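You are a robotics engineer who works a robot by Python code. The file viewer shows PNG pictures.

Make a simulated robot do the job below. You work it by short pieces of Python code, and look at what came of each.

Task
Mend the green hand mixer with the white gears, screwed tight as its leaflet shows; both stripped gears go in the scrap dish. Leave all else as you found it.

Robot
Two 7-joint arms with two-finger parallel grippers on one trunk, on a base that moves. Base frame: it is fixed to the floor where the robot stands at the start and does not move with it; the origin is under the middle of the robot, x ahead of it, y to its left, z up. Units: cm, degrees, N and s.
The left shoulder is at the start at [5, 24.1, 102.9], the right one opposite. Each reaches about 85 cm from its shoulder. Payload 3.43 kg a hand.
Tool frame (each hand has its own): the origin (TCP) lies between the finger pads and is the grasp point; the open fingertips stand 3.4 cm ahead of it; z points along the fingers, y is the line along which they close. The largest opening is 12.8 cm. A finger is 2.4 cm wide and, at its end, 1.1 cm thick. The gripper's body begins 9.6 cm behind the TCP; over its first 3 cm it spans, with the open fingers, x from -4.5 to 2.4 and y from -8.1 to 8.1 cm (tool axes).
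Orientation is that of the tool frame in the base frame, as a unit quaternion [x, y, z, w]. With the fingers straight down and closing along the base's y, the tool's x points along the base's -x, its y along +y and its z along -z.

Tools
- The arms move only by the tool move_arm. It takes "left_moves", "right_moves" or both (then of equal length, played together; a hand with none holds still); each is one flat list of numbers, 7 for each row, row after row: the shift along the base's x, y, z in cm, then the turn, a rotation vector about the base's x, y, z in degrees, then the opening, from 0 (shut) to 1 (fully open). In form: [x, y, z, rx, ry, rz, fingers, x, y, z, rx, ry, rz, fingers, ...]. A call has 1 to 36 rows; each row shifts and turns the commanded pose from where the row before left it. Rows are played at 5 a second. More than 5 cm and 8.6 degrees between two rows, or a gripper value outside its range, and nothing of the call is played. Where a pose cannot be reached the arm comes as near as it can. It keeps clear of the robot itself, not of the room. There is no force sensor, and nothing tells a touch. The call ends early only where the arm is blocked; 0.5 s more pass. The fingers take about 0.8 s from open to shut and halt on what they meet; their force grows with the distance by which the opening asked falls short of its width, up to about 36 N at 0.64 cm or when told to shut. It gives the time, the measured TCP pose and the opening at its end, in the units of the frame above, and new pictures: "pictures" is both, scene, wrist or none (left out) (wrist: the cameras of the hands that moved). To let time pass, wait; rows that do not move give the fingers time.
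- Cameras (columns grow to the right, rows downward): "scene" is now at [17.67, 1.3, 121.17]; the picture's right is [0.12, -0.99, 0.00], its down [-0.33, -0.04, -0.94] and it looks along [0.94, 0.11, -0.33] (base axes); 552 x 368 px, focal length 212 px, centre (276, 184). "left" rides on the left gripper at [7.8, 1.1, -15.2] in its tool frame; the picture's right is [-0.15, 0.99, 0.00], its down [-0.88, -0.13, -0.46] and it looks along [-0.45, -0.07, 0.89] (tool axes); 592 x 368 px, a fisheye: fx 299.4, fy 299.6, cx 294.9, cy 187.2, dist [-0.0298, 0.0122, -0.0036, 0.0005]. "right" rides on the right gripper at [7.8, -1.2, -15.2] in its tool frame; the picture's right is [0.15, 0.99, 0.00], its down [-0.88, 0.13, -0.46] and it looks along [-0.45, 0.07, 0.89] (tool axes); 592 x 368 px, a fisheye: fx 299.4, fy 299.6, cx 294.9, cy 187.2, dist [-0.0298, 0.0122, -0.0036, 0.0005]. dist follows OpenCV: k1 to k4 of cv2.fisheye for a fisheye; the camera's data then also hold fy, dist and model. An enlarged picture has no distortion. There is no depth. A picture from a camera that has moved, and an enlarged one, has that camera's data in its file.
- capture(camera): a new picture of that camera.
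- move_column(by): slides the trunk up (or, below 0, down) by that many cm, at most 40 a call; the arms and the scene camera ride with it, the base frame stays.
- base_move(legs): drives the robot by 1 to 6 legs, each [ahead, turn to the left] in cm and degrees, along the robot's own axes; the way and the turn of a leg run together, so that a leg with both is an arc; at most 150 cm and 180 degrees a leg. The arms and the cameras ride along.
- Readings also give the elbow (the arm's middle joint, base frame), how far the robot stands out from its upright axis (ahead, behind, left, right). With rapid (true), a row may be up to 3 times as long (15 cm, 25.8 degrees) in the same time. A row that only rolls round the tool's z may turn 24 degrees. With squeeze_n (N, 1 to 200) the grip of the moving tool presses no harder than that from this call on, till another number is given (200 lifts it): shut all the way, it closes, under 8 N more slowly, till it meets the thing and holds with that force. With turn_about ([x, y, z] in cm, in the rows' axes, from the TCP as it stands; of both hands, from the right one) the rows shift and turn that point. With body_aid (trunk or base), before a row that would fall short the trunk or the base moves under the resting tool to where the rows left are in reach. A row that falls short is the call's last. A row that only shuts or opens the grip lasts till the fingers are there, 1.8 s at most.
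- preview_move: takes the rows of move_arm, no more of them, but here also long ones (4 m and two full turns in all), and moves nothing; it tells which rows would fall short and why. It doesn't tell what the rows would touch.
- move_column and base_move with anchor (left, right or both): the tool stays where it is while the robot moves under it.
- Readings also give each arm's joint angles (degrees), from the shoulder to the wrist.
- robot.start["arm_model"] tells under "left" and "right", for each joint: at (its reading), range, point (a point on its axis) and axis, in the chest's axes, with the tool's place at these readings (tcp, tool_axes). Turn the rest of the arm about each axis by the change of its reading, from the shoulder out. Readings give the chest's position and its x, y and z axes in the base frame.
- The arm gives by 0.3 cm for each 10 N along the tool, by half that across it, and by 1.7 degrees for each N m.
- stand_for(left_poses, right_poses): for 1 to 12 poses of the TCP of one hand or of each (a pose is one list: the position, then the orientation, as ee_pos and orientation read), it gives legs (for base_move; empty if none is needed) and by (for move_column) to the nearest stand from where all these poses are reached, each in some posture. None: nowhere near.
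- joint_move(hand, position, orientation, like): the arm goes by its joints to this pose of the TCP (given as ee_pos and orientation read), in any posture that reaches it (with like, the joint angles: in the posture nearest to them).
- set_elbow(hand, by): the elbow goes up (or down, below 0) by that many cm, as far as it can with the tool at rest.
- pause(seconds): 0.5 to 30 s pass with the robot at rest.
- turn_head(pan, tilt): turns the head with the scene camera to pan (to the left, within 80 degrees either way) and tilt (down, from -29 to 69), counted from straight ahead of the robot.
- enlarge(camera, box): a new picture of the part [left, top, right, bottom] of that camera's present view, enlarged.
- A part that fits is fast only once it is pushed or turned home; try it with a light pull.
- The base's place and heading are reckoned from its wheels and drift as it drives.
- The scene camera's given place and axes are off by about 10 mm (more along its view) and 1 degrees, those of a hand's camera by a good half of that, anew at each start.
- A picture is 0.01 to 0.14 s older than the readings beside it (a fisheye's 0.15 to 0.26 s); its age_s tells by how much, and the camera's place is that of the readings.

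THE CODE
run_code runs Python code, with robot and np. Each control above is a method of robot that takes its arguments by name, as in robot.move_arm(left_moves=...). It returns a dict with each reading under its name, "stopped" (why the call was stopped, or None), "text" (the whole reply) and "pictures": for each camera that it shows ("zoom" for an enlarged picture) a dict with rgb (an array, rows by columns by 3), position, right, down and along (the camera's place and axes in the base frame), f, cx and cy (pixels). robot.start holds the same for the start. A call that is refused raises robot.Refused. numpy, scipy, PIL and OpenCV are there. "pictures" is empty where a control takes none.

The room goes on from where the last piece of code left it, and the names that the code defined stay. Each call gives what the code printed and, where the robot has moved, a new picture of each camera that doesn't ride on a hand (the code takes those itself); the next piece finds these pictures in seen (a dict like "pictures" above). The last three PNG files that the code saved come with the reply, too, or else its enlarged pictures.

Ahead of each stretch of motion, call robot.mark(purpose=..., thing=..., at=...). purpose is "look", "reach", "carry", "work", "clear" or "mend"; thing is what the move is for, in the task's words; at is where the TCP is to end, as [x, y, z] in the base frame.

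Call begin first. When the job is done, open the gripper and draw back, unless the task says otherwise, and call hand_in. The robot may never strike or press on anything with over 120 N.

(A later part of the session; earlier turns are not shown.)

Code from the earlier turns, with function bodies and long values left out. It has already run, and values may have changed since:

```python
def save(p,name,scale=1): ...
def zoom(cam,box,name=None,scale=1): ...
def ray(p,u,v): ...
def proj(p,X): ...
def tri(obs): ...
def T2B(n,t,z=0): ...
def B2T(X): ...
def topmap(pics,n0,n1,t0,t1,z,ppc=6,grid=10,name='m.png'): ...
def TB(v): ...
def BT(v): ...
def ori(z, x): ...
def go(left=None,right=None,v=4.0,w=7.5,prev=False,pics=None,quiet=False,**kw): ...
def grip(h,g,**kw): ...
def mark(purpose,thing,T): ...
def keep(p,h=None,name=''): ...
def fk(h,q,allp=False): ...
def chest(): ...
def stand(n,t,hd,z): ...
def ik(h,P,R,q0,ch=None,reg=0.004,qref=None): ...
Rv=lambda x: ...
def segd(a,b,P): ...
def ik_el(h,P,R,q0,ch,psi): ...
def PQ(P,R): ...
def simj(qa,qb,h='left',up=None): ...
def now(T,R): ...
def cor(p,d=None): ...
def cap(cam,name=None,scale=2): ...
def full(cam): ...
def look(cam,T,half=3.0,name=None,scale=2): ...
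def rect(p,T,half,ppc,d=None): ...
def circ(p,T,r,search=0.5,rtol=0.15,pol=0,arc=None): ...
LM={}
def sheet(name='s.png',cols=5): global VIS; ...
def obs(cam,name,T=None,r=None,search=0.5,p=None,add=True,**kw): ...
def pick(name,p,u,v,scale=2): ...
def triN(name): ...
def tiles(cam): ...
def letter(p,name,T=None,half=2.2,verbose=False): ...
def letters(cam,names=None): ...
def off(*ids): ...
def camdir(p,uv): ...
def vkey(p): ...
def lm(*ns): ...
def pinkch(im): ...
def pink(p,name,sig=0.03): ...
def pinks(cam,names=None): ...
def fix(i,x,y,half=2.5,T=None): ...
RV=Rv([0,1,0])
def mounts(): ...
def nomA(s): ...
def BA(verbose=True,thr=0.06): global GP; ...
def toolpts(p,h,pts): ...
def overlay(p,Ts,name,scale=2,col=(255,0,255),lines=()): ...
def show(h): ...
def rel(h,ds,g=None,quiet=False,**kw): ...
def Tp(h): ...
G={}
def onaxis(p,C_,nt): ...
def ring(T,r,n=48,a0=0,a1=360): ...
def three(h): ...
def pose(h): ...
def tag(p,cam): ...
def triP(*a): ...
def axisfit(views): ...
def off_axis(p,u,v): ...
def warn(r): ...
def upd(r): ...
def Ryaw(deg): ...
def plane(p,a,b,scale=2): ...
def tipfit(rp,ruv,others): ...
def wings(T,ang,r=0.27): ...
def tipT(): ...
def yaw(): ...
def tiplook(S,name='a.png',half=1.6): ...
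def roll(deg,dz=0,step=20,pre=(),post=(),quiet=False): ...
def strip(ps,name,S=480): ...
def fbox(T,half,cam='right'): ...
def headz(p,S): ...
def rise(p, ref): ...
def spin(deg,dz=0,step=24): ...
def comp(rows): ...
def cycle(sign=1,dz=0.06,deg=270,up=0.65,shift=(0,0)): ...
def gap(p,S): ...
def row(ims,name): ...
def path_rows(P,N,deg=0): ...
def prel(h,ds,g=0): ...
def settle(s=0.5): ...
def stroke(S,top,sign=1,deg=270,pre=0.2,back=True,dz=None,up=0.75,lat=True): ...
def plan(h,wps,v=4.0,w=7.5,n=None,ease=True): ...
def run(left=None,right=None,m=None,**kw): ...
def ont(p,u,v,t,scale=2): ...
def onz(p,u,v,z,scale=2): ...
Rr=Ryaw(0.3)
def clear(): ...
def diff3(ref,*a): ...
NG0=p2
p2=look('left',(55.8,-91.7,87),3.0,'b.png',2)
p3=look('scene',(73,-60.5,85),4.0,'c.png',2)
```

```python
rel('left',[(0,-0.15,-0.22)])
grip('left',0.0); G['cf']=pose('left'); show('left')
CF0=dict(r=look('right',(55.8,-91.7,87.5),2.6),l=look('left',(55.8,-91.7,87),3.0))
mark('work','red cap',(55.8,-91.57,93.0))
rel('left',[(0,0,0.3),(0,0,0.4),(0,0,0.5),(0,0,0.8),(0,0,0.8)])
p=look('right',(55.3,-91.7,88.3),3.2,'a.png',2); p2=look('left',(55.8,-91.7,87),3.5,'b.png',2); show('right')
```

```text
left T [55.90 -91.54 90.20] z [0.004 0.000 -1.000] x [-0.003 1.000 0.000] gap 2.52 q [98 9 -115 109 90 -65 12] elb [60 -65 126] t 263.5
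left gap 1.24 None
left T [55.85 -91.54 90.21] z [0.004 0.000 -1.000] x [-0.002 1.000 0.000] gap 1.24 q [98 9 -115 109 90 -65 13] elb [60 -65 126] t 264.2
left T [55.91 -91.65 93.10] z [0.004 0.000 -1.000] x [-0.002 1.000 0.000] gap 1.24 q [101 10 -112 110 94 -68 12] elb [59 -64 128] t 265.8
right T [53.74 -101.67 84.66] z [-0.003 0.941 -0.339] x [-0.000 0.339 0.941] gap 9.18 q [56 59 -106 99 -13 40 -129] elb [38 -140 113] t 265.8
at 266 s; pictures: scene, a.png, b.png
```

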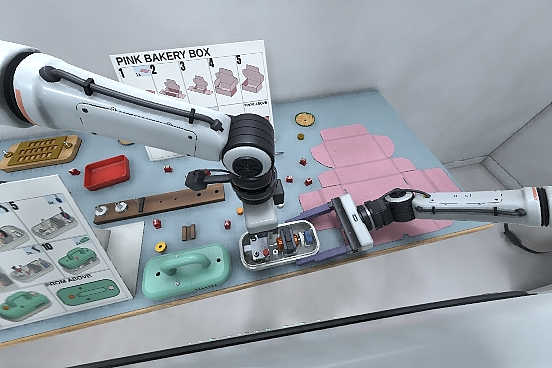

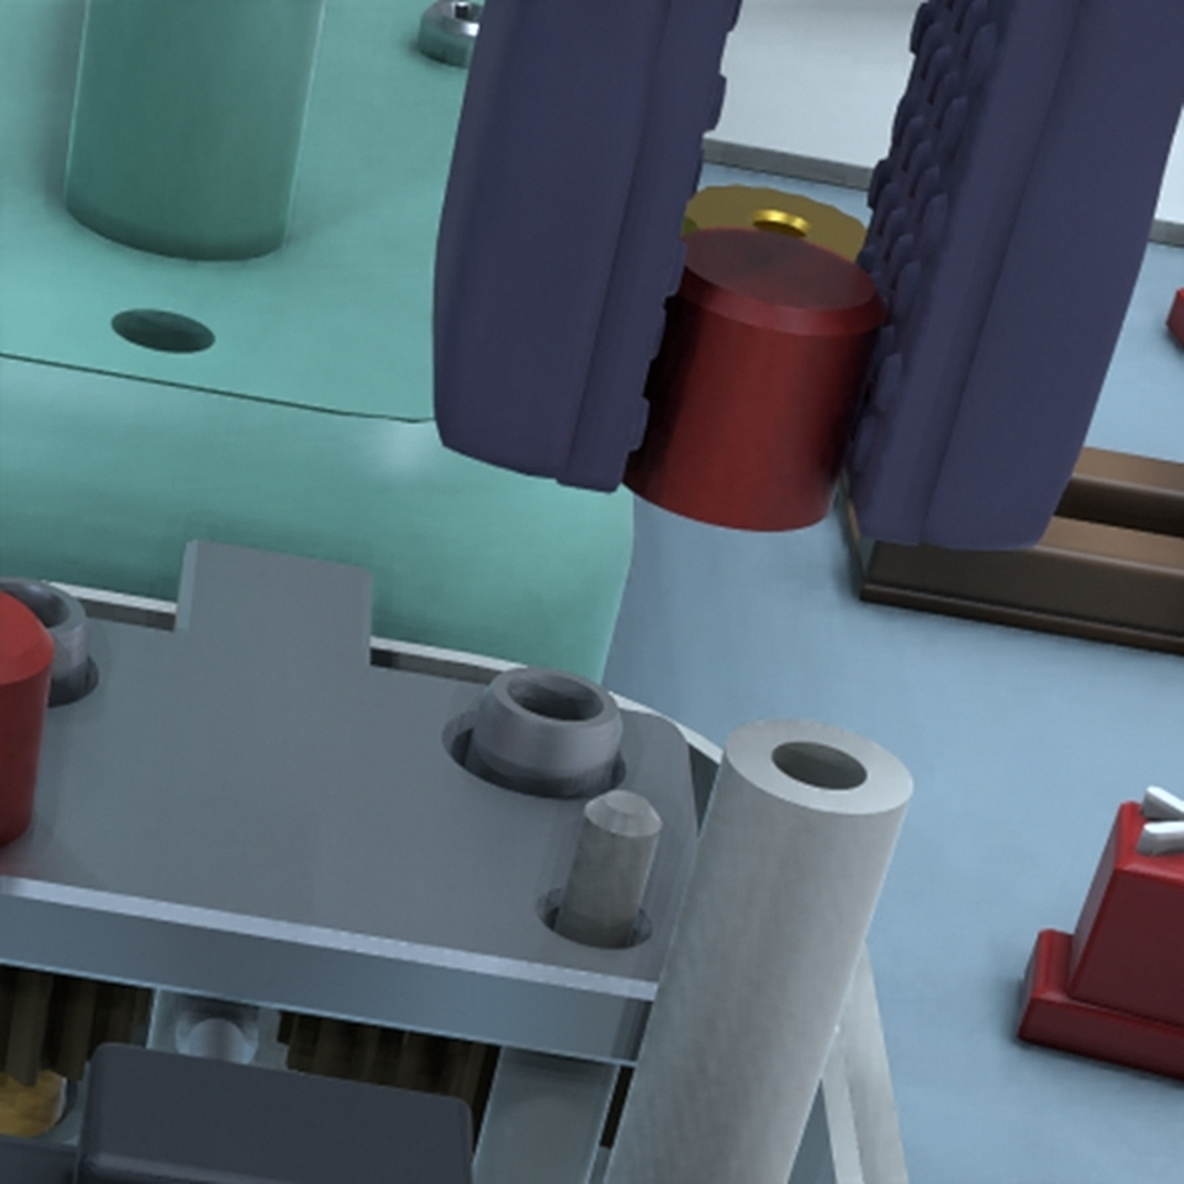

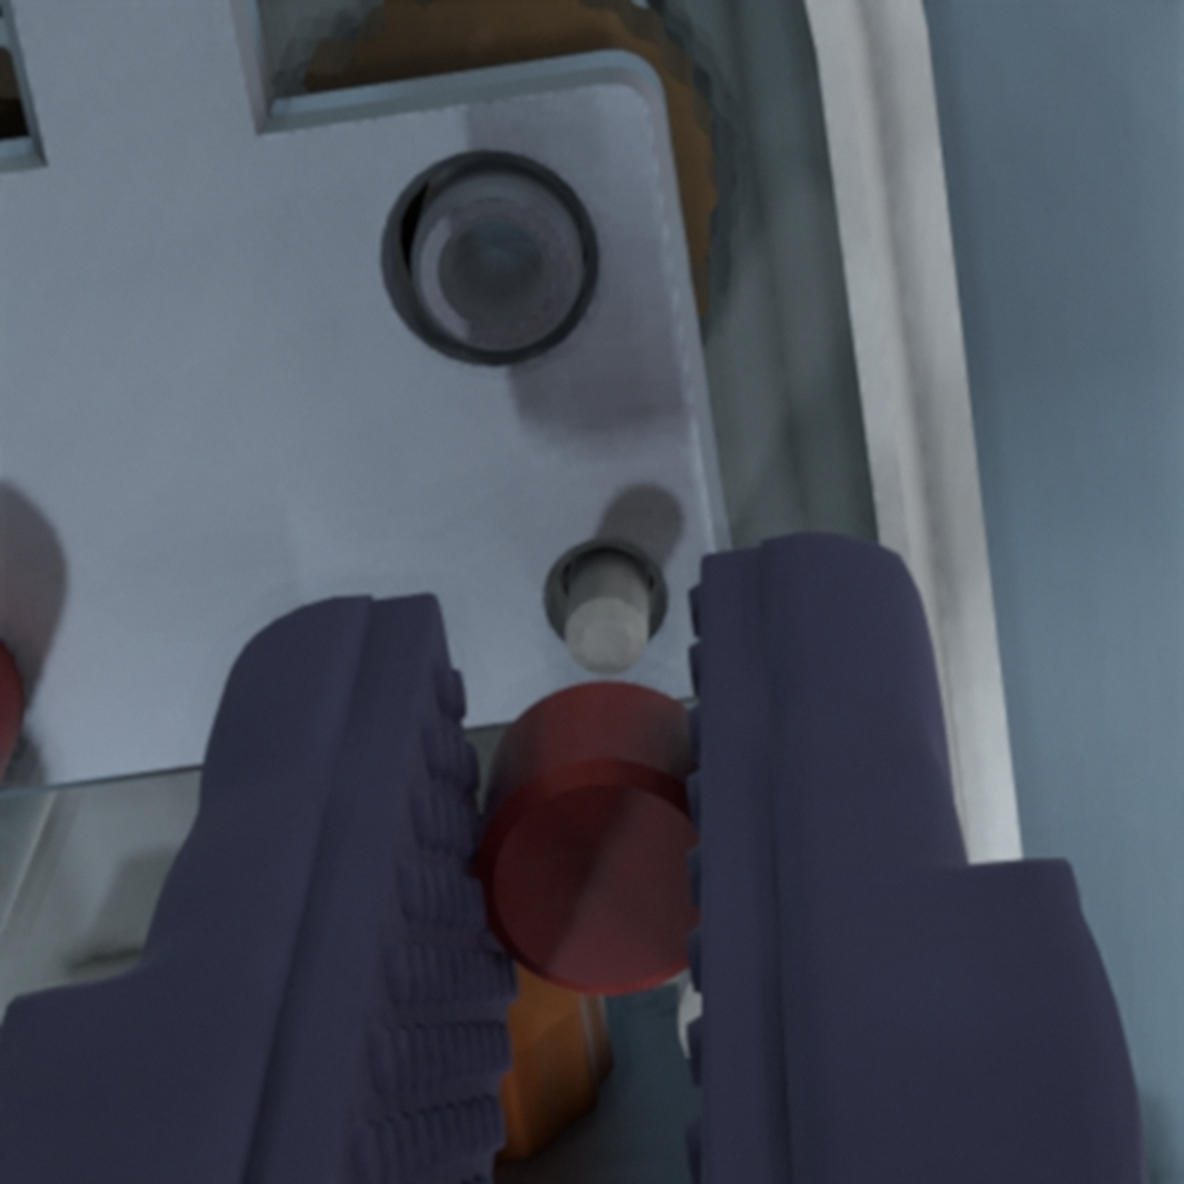

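```python
CF1=dict(r=p,l=p2,pose=pose('left'))
print('stud top',triP((p,622,803),(p2,607,640)))
run(left=[(TB((59,-89.5,93.3)),RV,None,3.0),(TB((66.2,-82.7,89)),RV,None),(TB((66.5,-82.3,86.6)),RV,None,2.0),(TB((66.5,-82.3,85.72)),RV,None,0.9)],m=('carry','red cap',(66.5,-82.3,85.72)))
VIS=[]
for nm in ('pn','pf'): obs('scene',nm,add=False)
obs('scene','cn',(51.45,-91.75,87.77),0.6,0.25,add=False)
obs('scene','spn',(51.75,-89.53,86.95),0.33,0.2,add=False); obs('scene','spf',(55.45,-89.53,86.95),0.33,0.2,add=False)
p=look('right',(66.5,-82.5,82.8),2.6,'a.png',2); p3=look('scene',(53.6,-90.5,86.5),4.5,'c.png',2)
```

```text
stud top (array([ 55.89, -91.75,  87.41]), [0.02, 0.02])
8 rows every row is in reach
left T [66.47 -82.08 85.52] z [-0.000 -0.001 -1.000] x [-0.003 1.000 -0.001] gap 1.24 q [94 23 -119 97 90 -62 -13] elb [59 -57 123] t 267.9
181 scene pn [ 50.77 -93.76  88.69] r 0.552 s 6.97
181 scene pf [ 56.59 -93.74  88.69] r 0.554 s 5.7
181 scene cn [ 51.44 -91.75  87.77] r 0.681 s 5.21
181 scene spn [ 51.85 -89.52  86.95] r 0.335 s 7.05
181 scene spf [ 55.56 -89.52  86.95] r 0.336 s 6.87
at 268 s; pictures: scene, a.png, c.png
```

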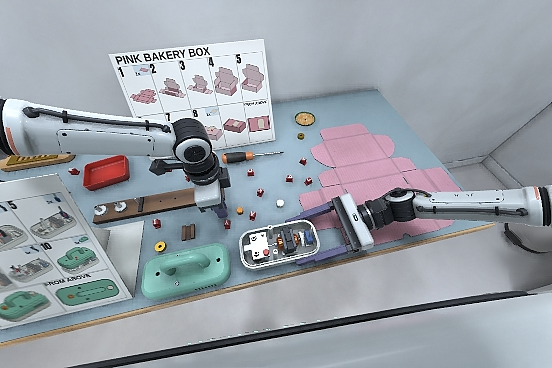

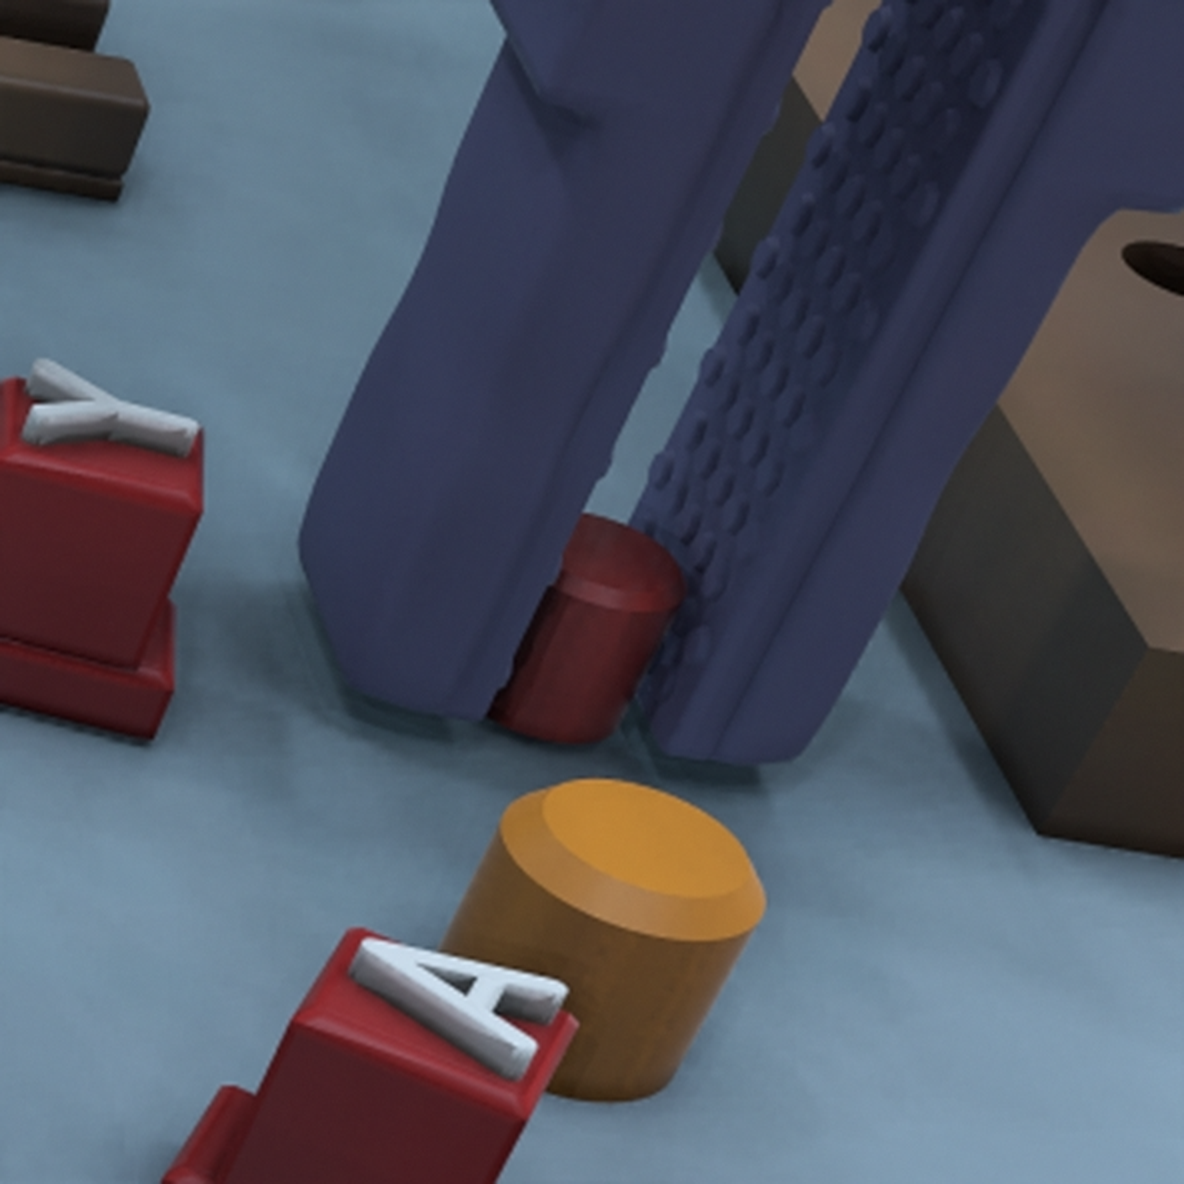

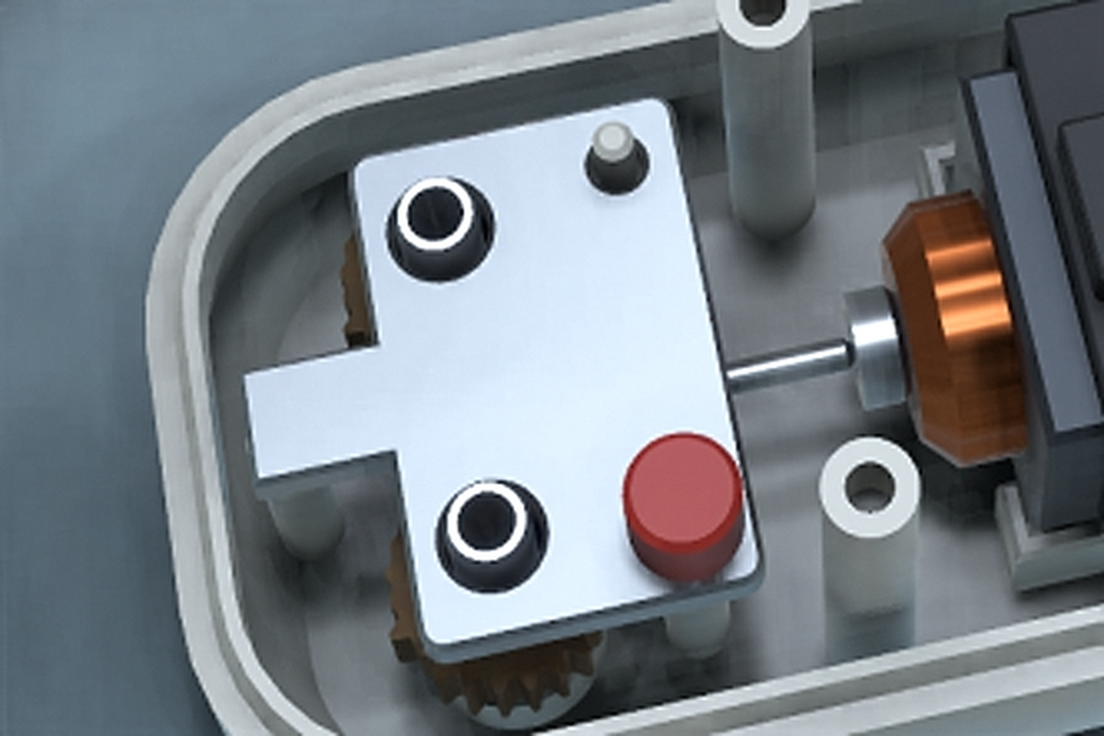

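```python
G['cf_park']=pose('left')
mark('clear','red cap',(66.5,-82.1,88.5))
grip('left',0.19)
run(left=[(TB((66.4,-82.2,88.3)),RV,0.19,2.5),(TB((61,-86,92.5)),RV,0.19),(TB((52.6,-91.0,93.6)),RV,0.2),(TB((51.47,-91.55,92.6)),RV,0.2,2.0),(TB((51.47,-91.55,90.25)),RV,0.2,1.5)],m=('reach','red cap',(51.47,-91.55,90.2)))
p=look('right',(51.5,-91.7,87.5),2.6,'a.png',2); p2=look('left',(51.5,-91.7,87),3.0,'b.png',2); p3=look('scene',(66.5,-82.3,82.8),4.0,'c.png',2)
```

```text
left gap 2.47 None
9 rows every row is in reach
left T [51.50 -91.73 90.27] z [-0.004 -0.001 -1.000] x [0.005 1.000 -0.001] gap 2.57 q [99 7 -114 116 88 -66 21] elb [59 -66 126] t 271.2
at 271 s; pictures: scene, a.png, b.png, c.png
```

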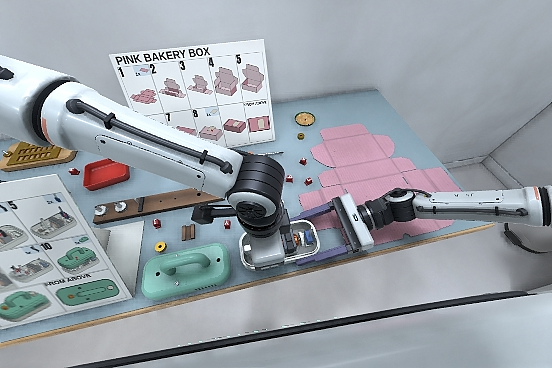

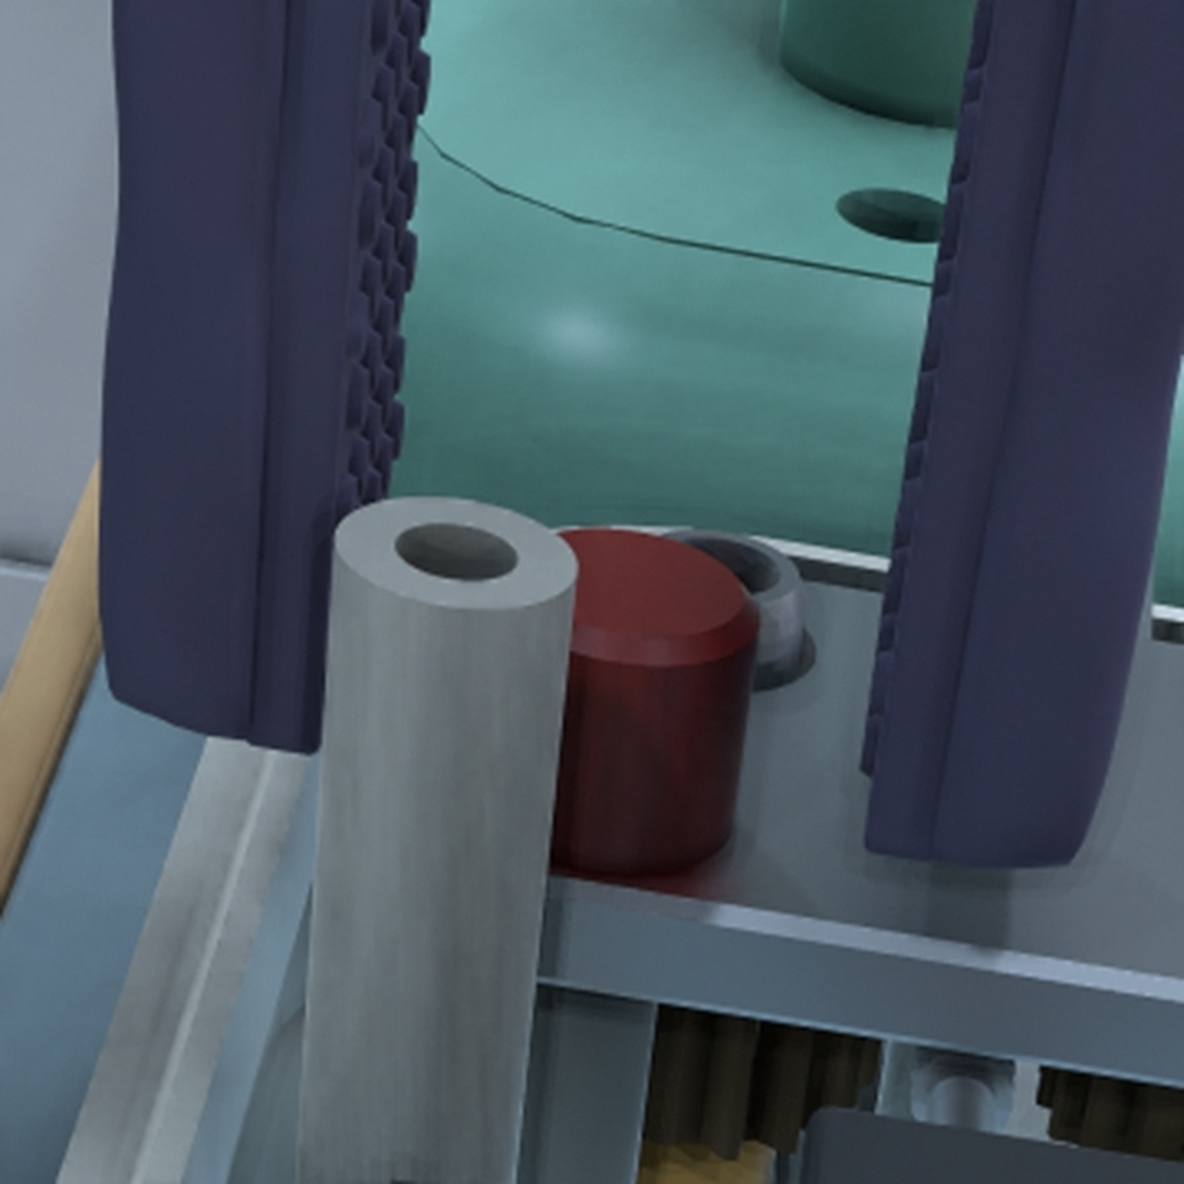

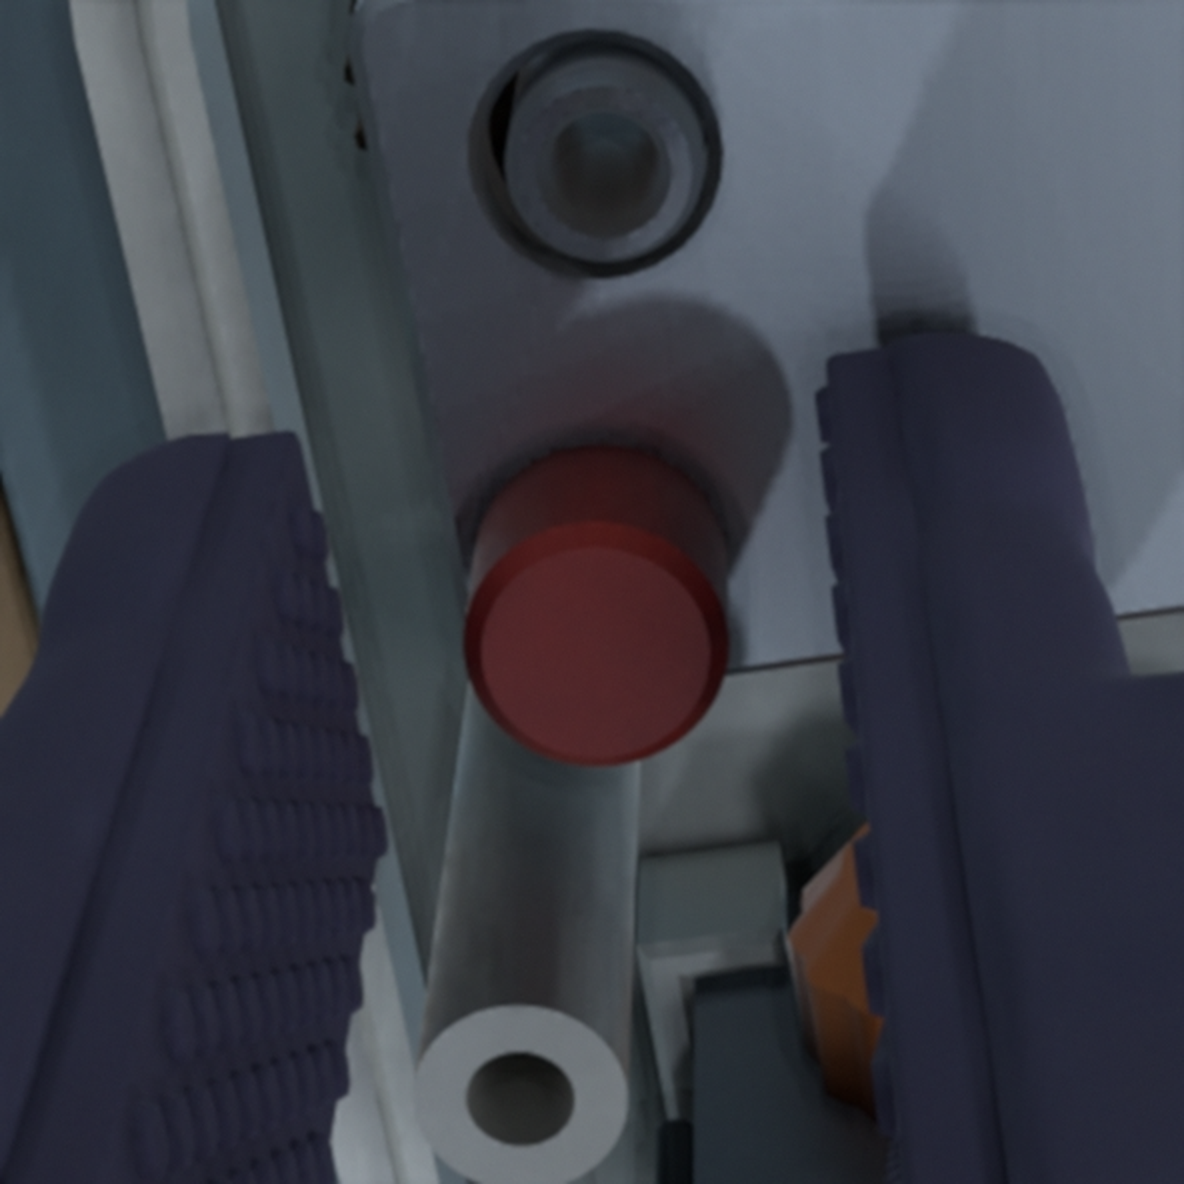

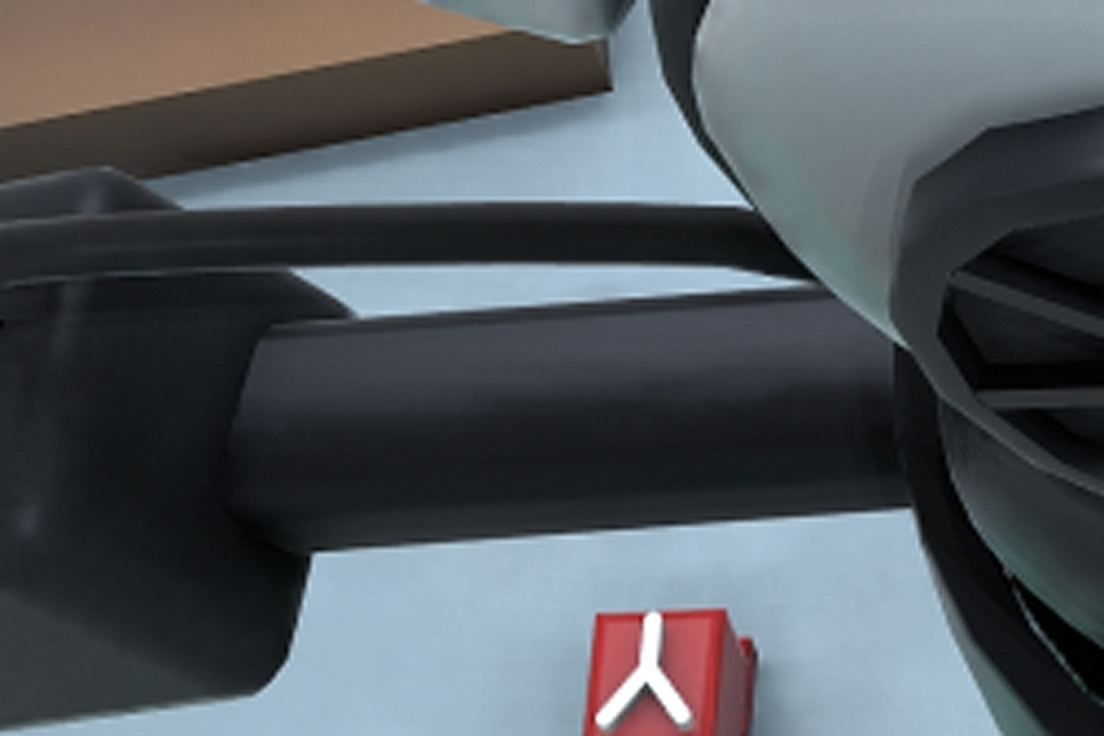

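```python
grip('left',0.0); G['cn']=pose('left'); show('left')
CN0=dict(r=look('right',(51.5,-91.7,87.5),2.6),l=look('left',(51.5,-91.7,87),3.0))
mark('work','red cap',(51.5,-91.6,93.0))
rel('left',[(0,0,0.3),(0,0.03,0.4),(0,0.05,0.5),(0,0.05,0.8),(0,0.05,0.8)])
p=look('right',(52,-91.7,88.3),3.2,'a.png',2); p2=look('left',(52,-91.7,87),3.5,'b.png',2); show('right')
CN1=dict(r=p,l=p2,pose=pose('left'))
```

```text
left gap 1.24 None
left T [51.49 -91.73 90.26] z [-0.004 -0.002 -1.000] x [0.005 1.000 -0.002] gap 1.24 q [99 7 -114 116 88 -65 21] elb [59 -66 126] t 272.1
left T [51.47 -91.46 93.06] z [-0.003 -0.001 -1.000] x [0.005 1.000 -0.001] gap 1.24 q [102 8 -111 118 92 -67 20] elb [59 -64 128] t 273.4
right T [53.73 -101.65 84.59] z [-0.004 0.941 -0.338] x [-0.000 0.338 0.941] gap 9.18 q [57 59 -106 100 -13 40 -128] elb [38 -140 112] t 273.4
at 273 s; pictures: scene, a.png, b.png
```

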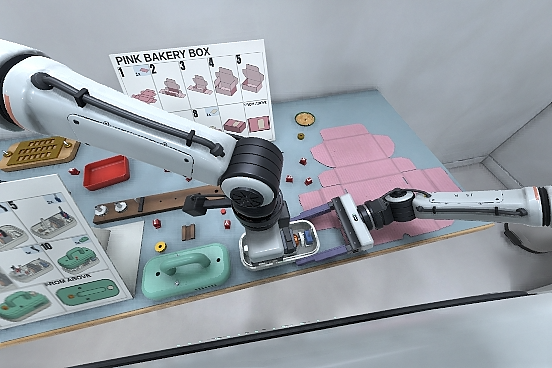

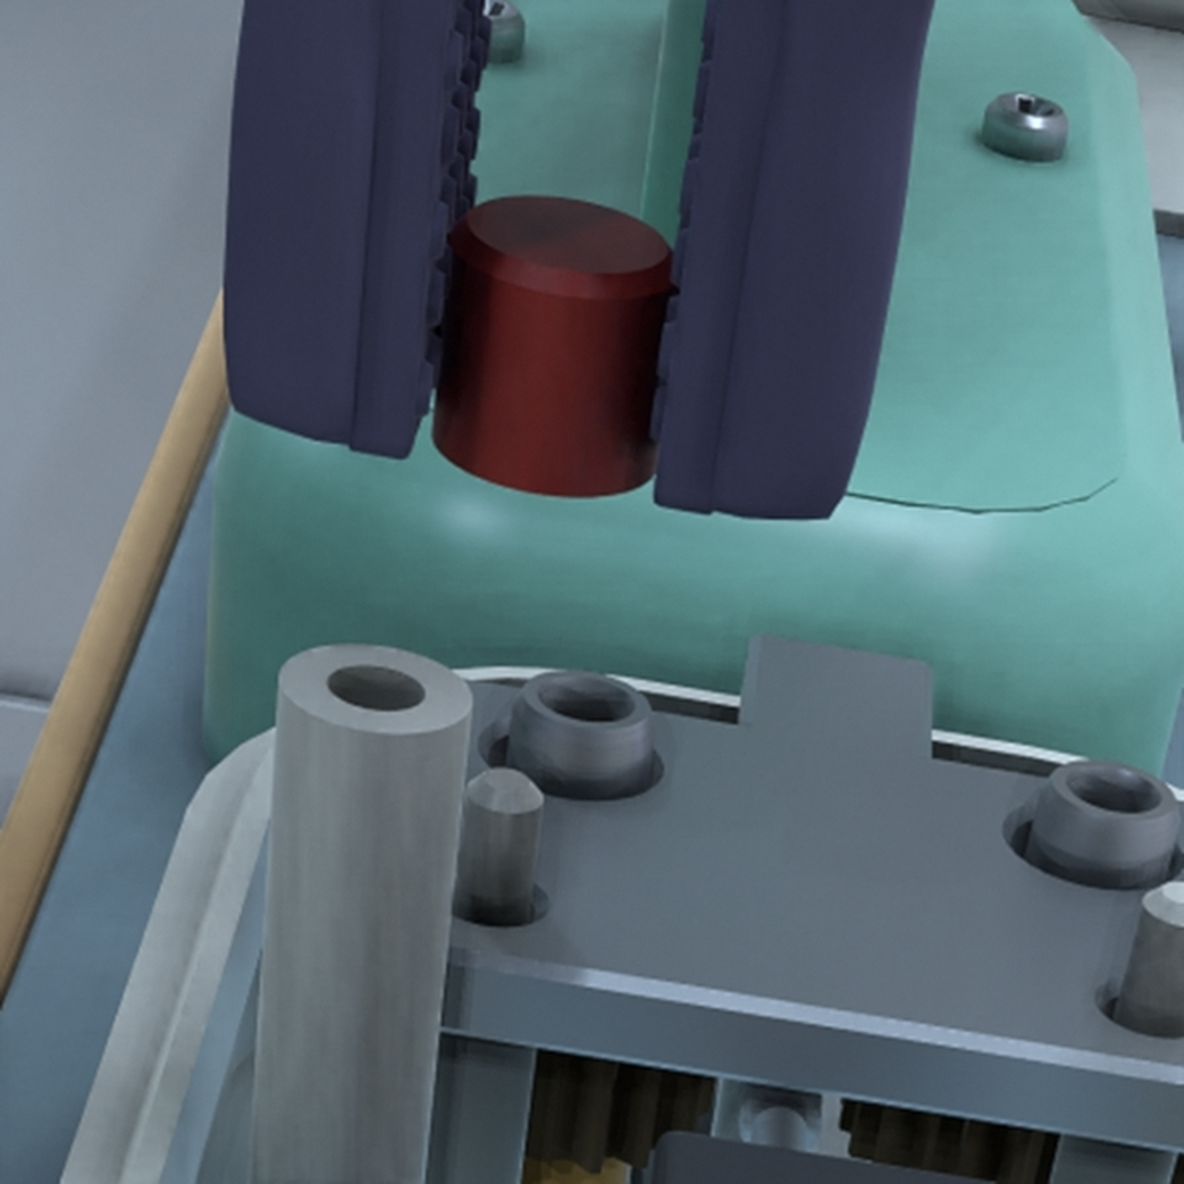

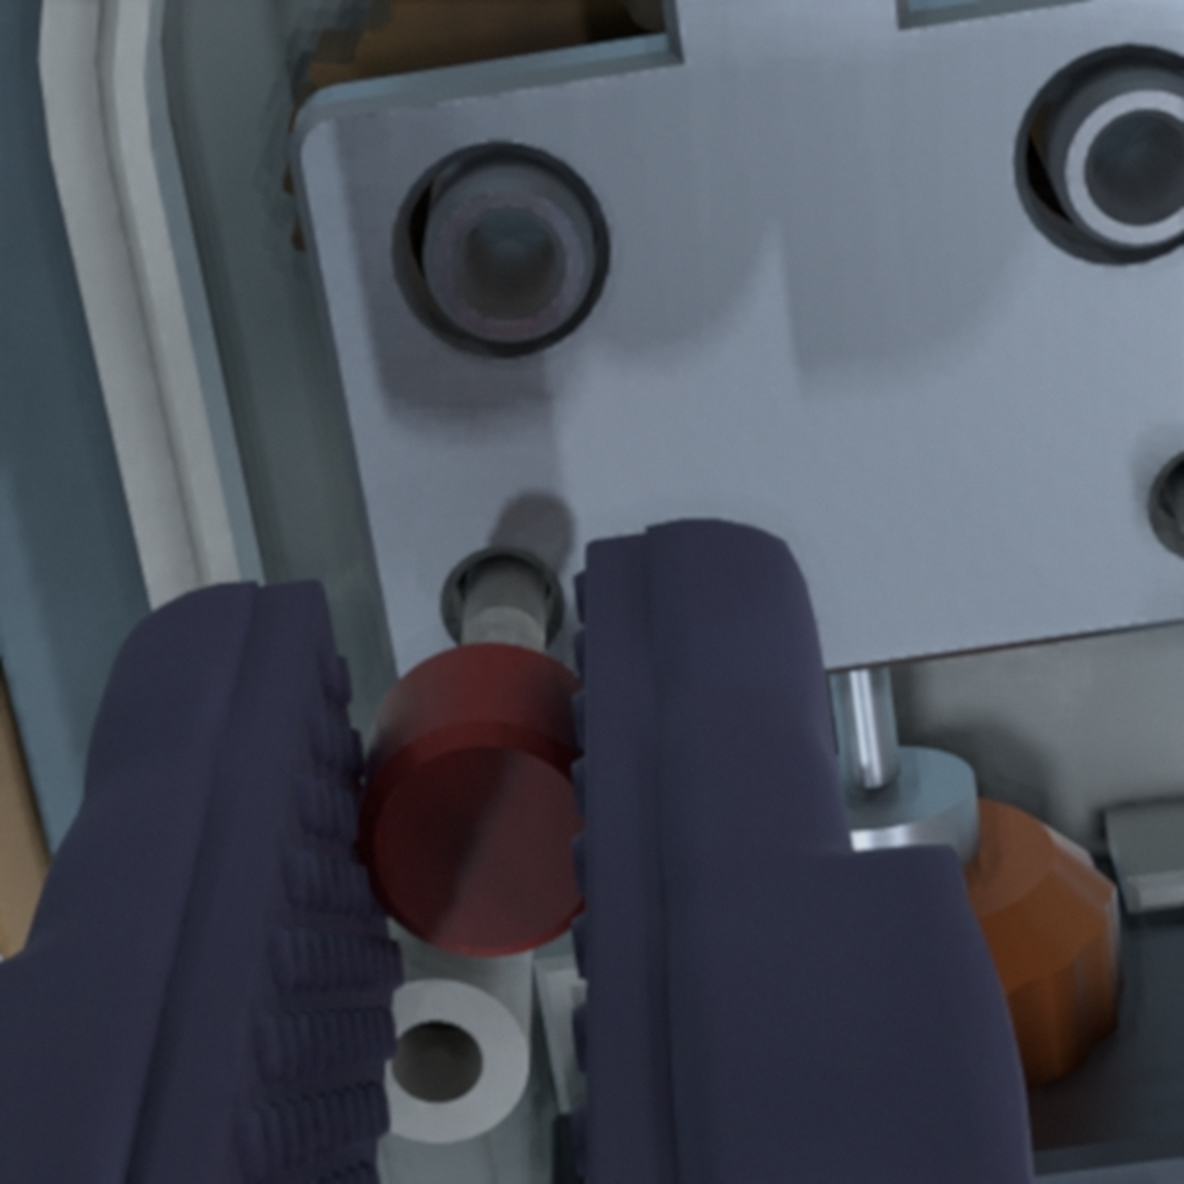

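```python
print('stud top',triP((p,505,779),(p2,503,650)))
run(left=[(TB((57.5,-87,93.0)),RV,None,3.0),(TB((66.2,-78.6,89)),RV,None),(TB((66.7,-78.2,86.7)),RV,None,2.0),(TB((66.7,-78.2,85.85)),RV,None,0.9)],m=('carry','red cap',(66.7,-78.2,85.75)))
p=look('right',(66.7,-78.2,82.8),2.6,'a.png',2); p3=look('scene',(53.6,-90.5,86.5),4.5,'c.png',2); p2=look('left',(62.3,-73.4,82.5),4.0,'b.png',2)
```

```text
stud top (array([ 51.48, -91.72,  87.36]), [0.03, 0.03])
9 rows every row is in reach
left T [66.65 -78.24 86.02] z [0.004 0.003 -1.000] x [-0.002 1.000 0.003] gap 1.24 q [96 30 -121 101 89 -62 -15] elb [57 -54 124] t 275.5
at 276 s; pictures: scene, a.png, c.png, b.png
```

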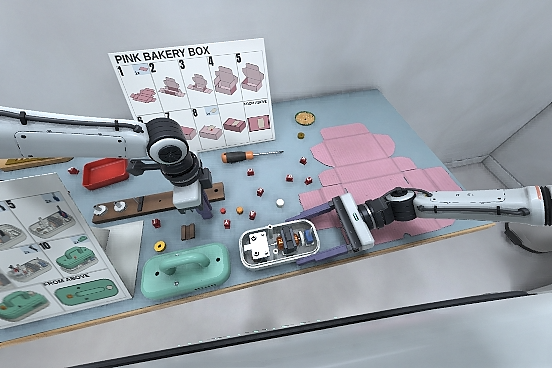

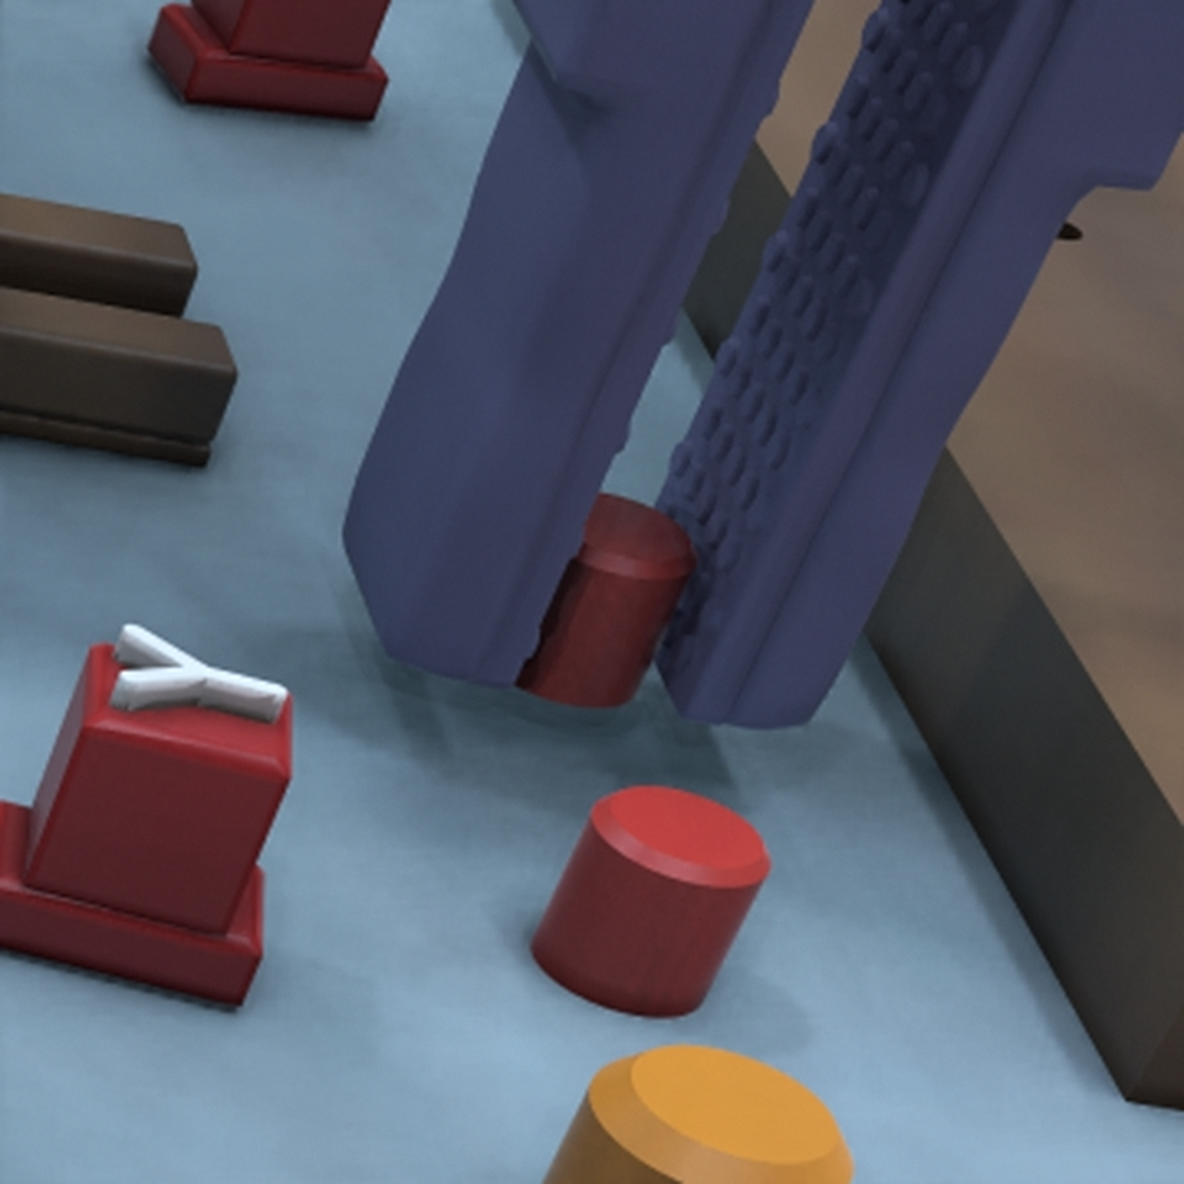

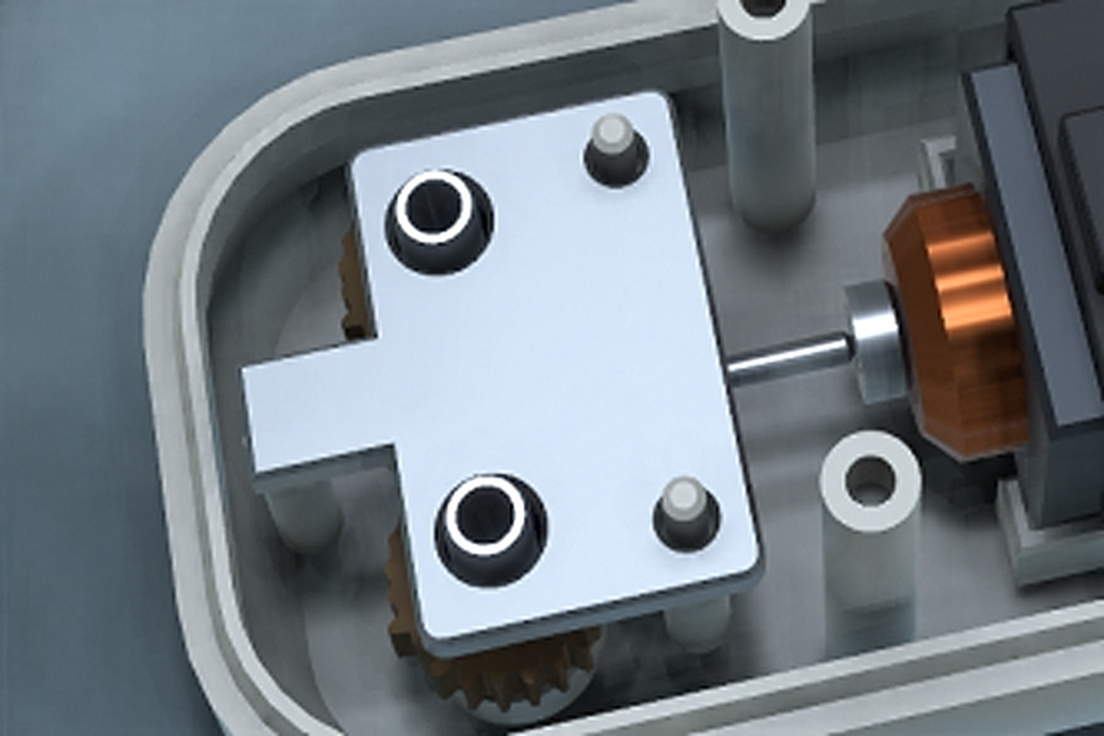

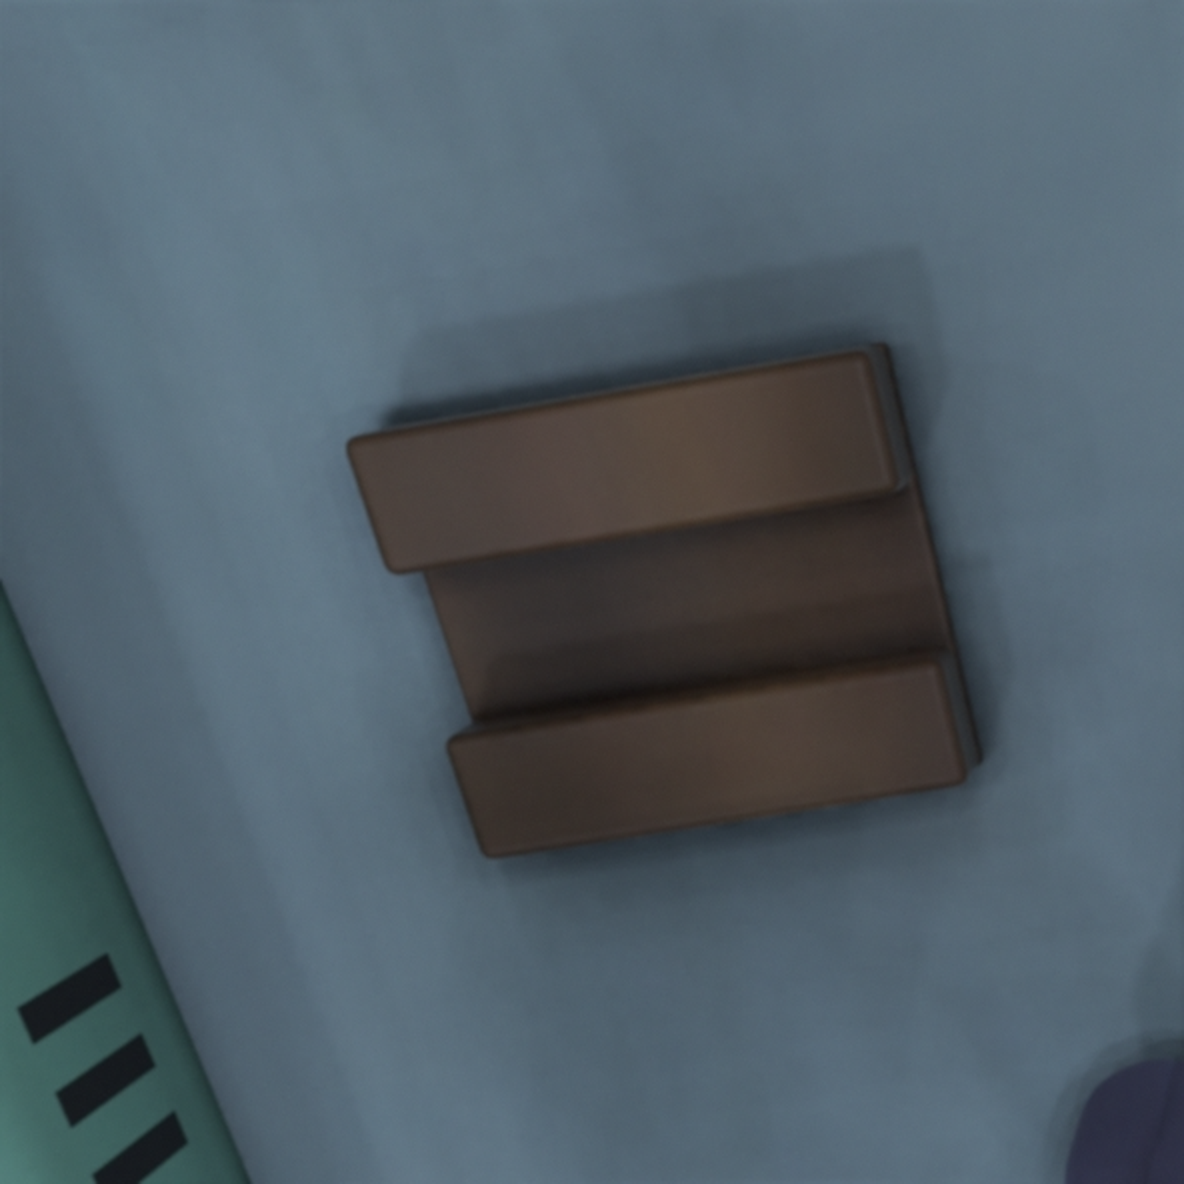

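```python
PL0=p3; RS=p2
print('rest top corner',triP((p2,940,660),(p,222,327)),triP((p2,866,352),(p,183,225)))
zr=82.95
for u,v in [(347,438),(868,350),(968,783),(484,858)]: print('rest',onz(RS,u,v,zr).round(2))
for u,v in [(351,153),(665,88),(760,565),(424,643),(243,368),(256,473),(377,339),(394,443)]: print('plate',onz(PL0,u,v,86.55).round(2))
VIS=[]
for nm in ('pn','pf'): obs('scene',nm,add=False)
for T in [(51.8,-89.53,86.55),(55.5,-89.53,86.55)]: obs('scene','hole',T,0.63,0.2,add=False,rtol=0.1,pol=1,arc=(-20,200))
for T in [(51.45,-91.73,86.55),(55.85,-91.73,86.55)]: obs('scene','hole',T,0.36,0.2,add=False,rtol=0.15,pol=1,arc=(-20,200))
sheet('a.png')
pr=look('right',(53.6,-91,86),3.6,'b.png',2); PR0=pr
```

```text
rest top corner (array([ 64.48, -73.55,  82.81]), [0.03, 0.03]) (array([ 64.45, -71.35,  82.83]), [0.03, 0.03])
rest [ 60.56 -71.35  82.95]
rest [ 64.47 -71.33  82.95]
rest [ 64.48 -74.46  82.95]
rest [ 60.55 -74.48  82.95]
plate [ 56.57 -88.65  86.55]
plate [ 56.57 -92.49  86.55]
plate [ 50.73 -92.48  86.55]
plate [ 50.7  -88.62  86.55]
plate [ 54.25 -87.04  86.55]
plate [ 53.   -87.03  86.55]
plate [ 54.25 -88.62  86.55]
plate [ 53.   -88.63  86.55]
181 scene pn [ 50.76 -93.77  88.69] r 0.551 s 6.83
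181 scene pf [ 56.58 -93.76  88.69] r 0.552 s 5.8
181 scene hole [ 51.79 -89.56  86.55] r 0.652 s 7.56
181 scene hole [ 55.49 -89.56  86.55] r 0.65 s 7.22
181 scene hole [ 51.43 -91.77  86.55] r 0.39 s 6.28
181 scene hole [ 55.84 -91.76  86.55] r 0.388 s 5.95
at 276 s; pictures: a.png, b.png
```

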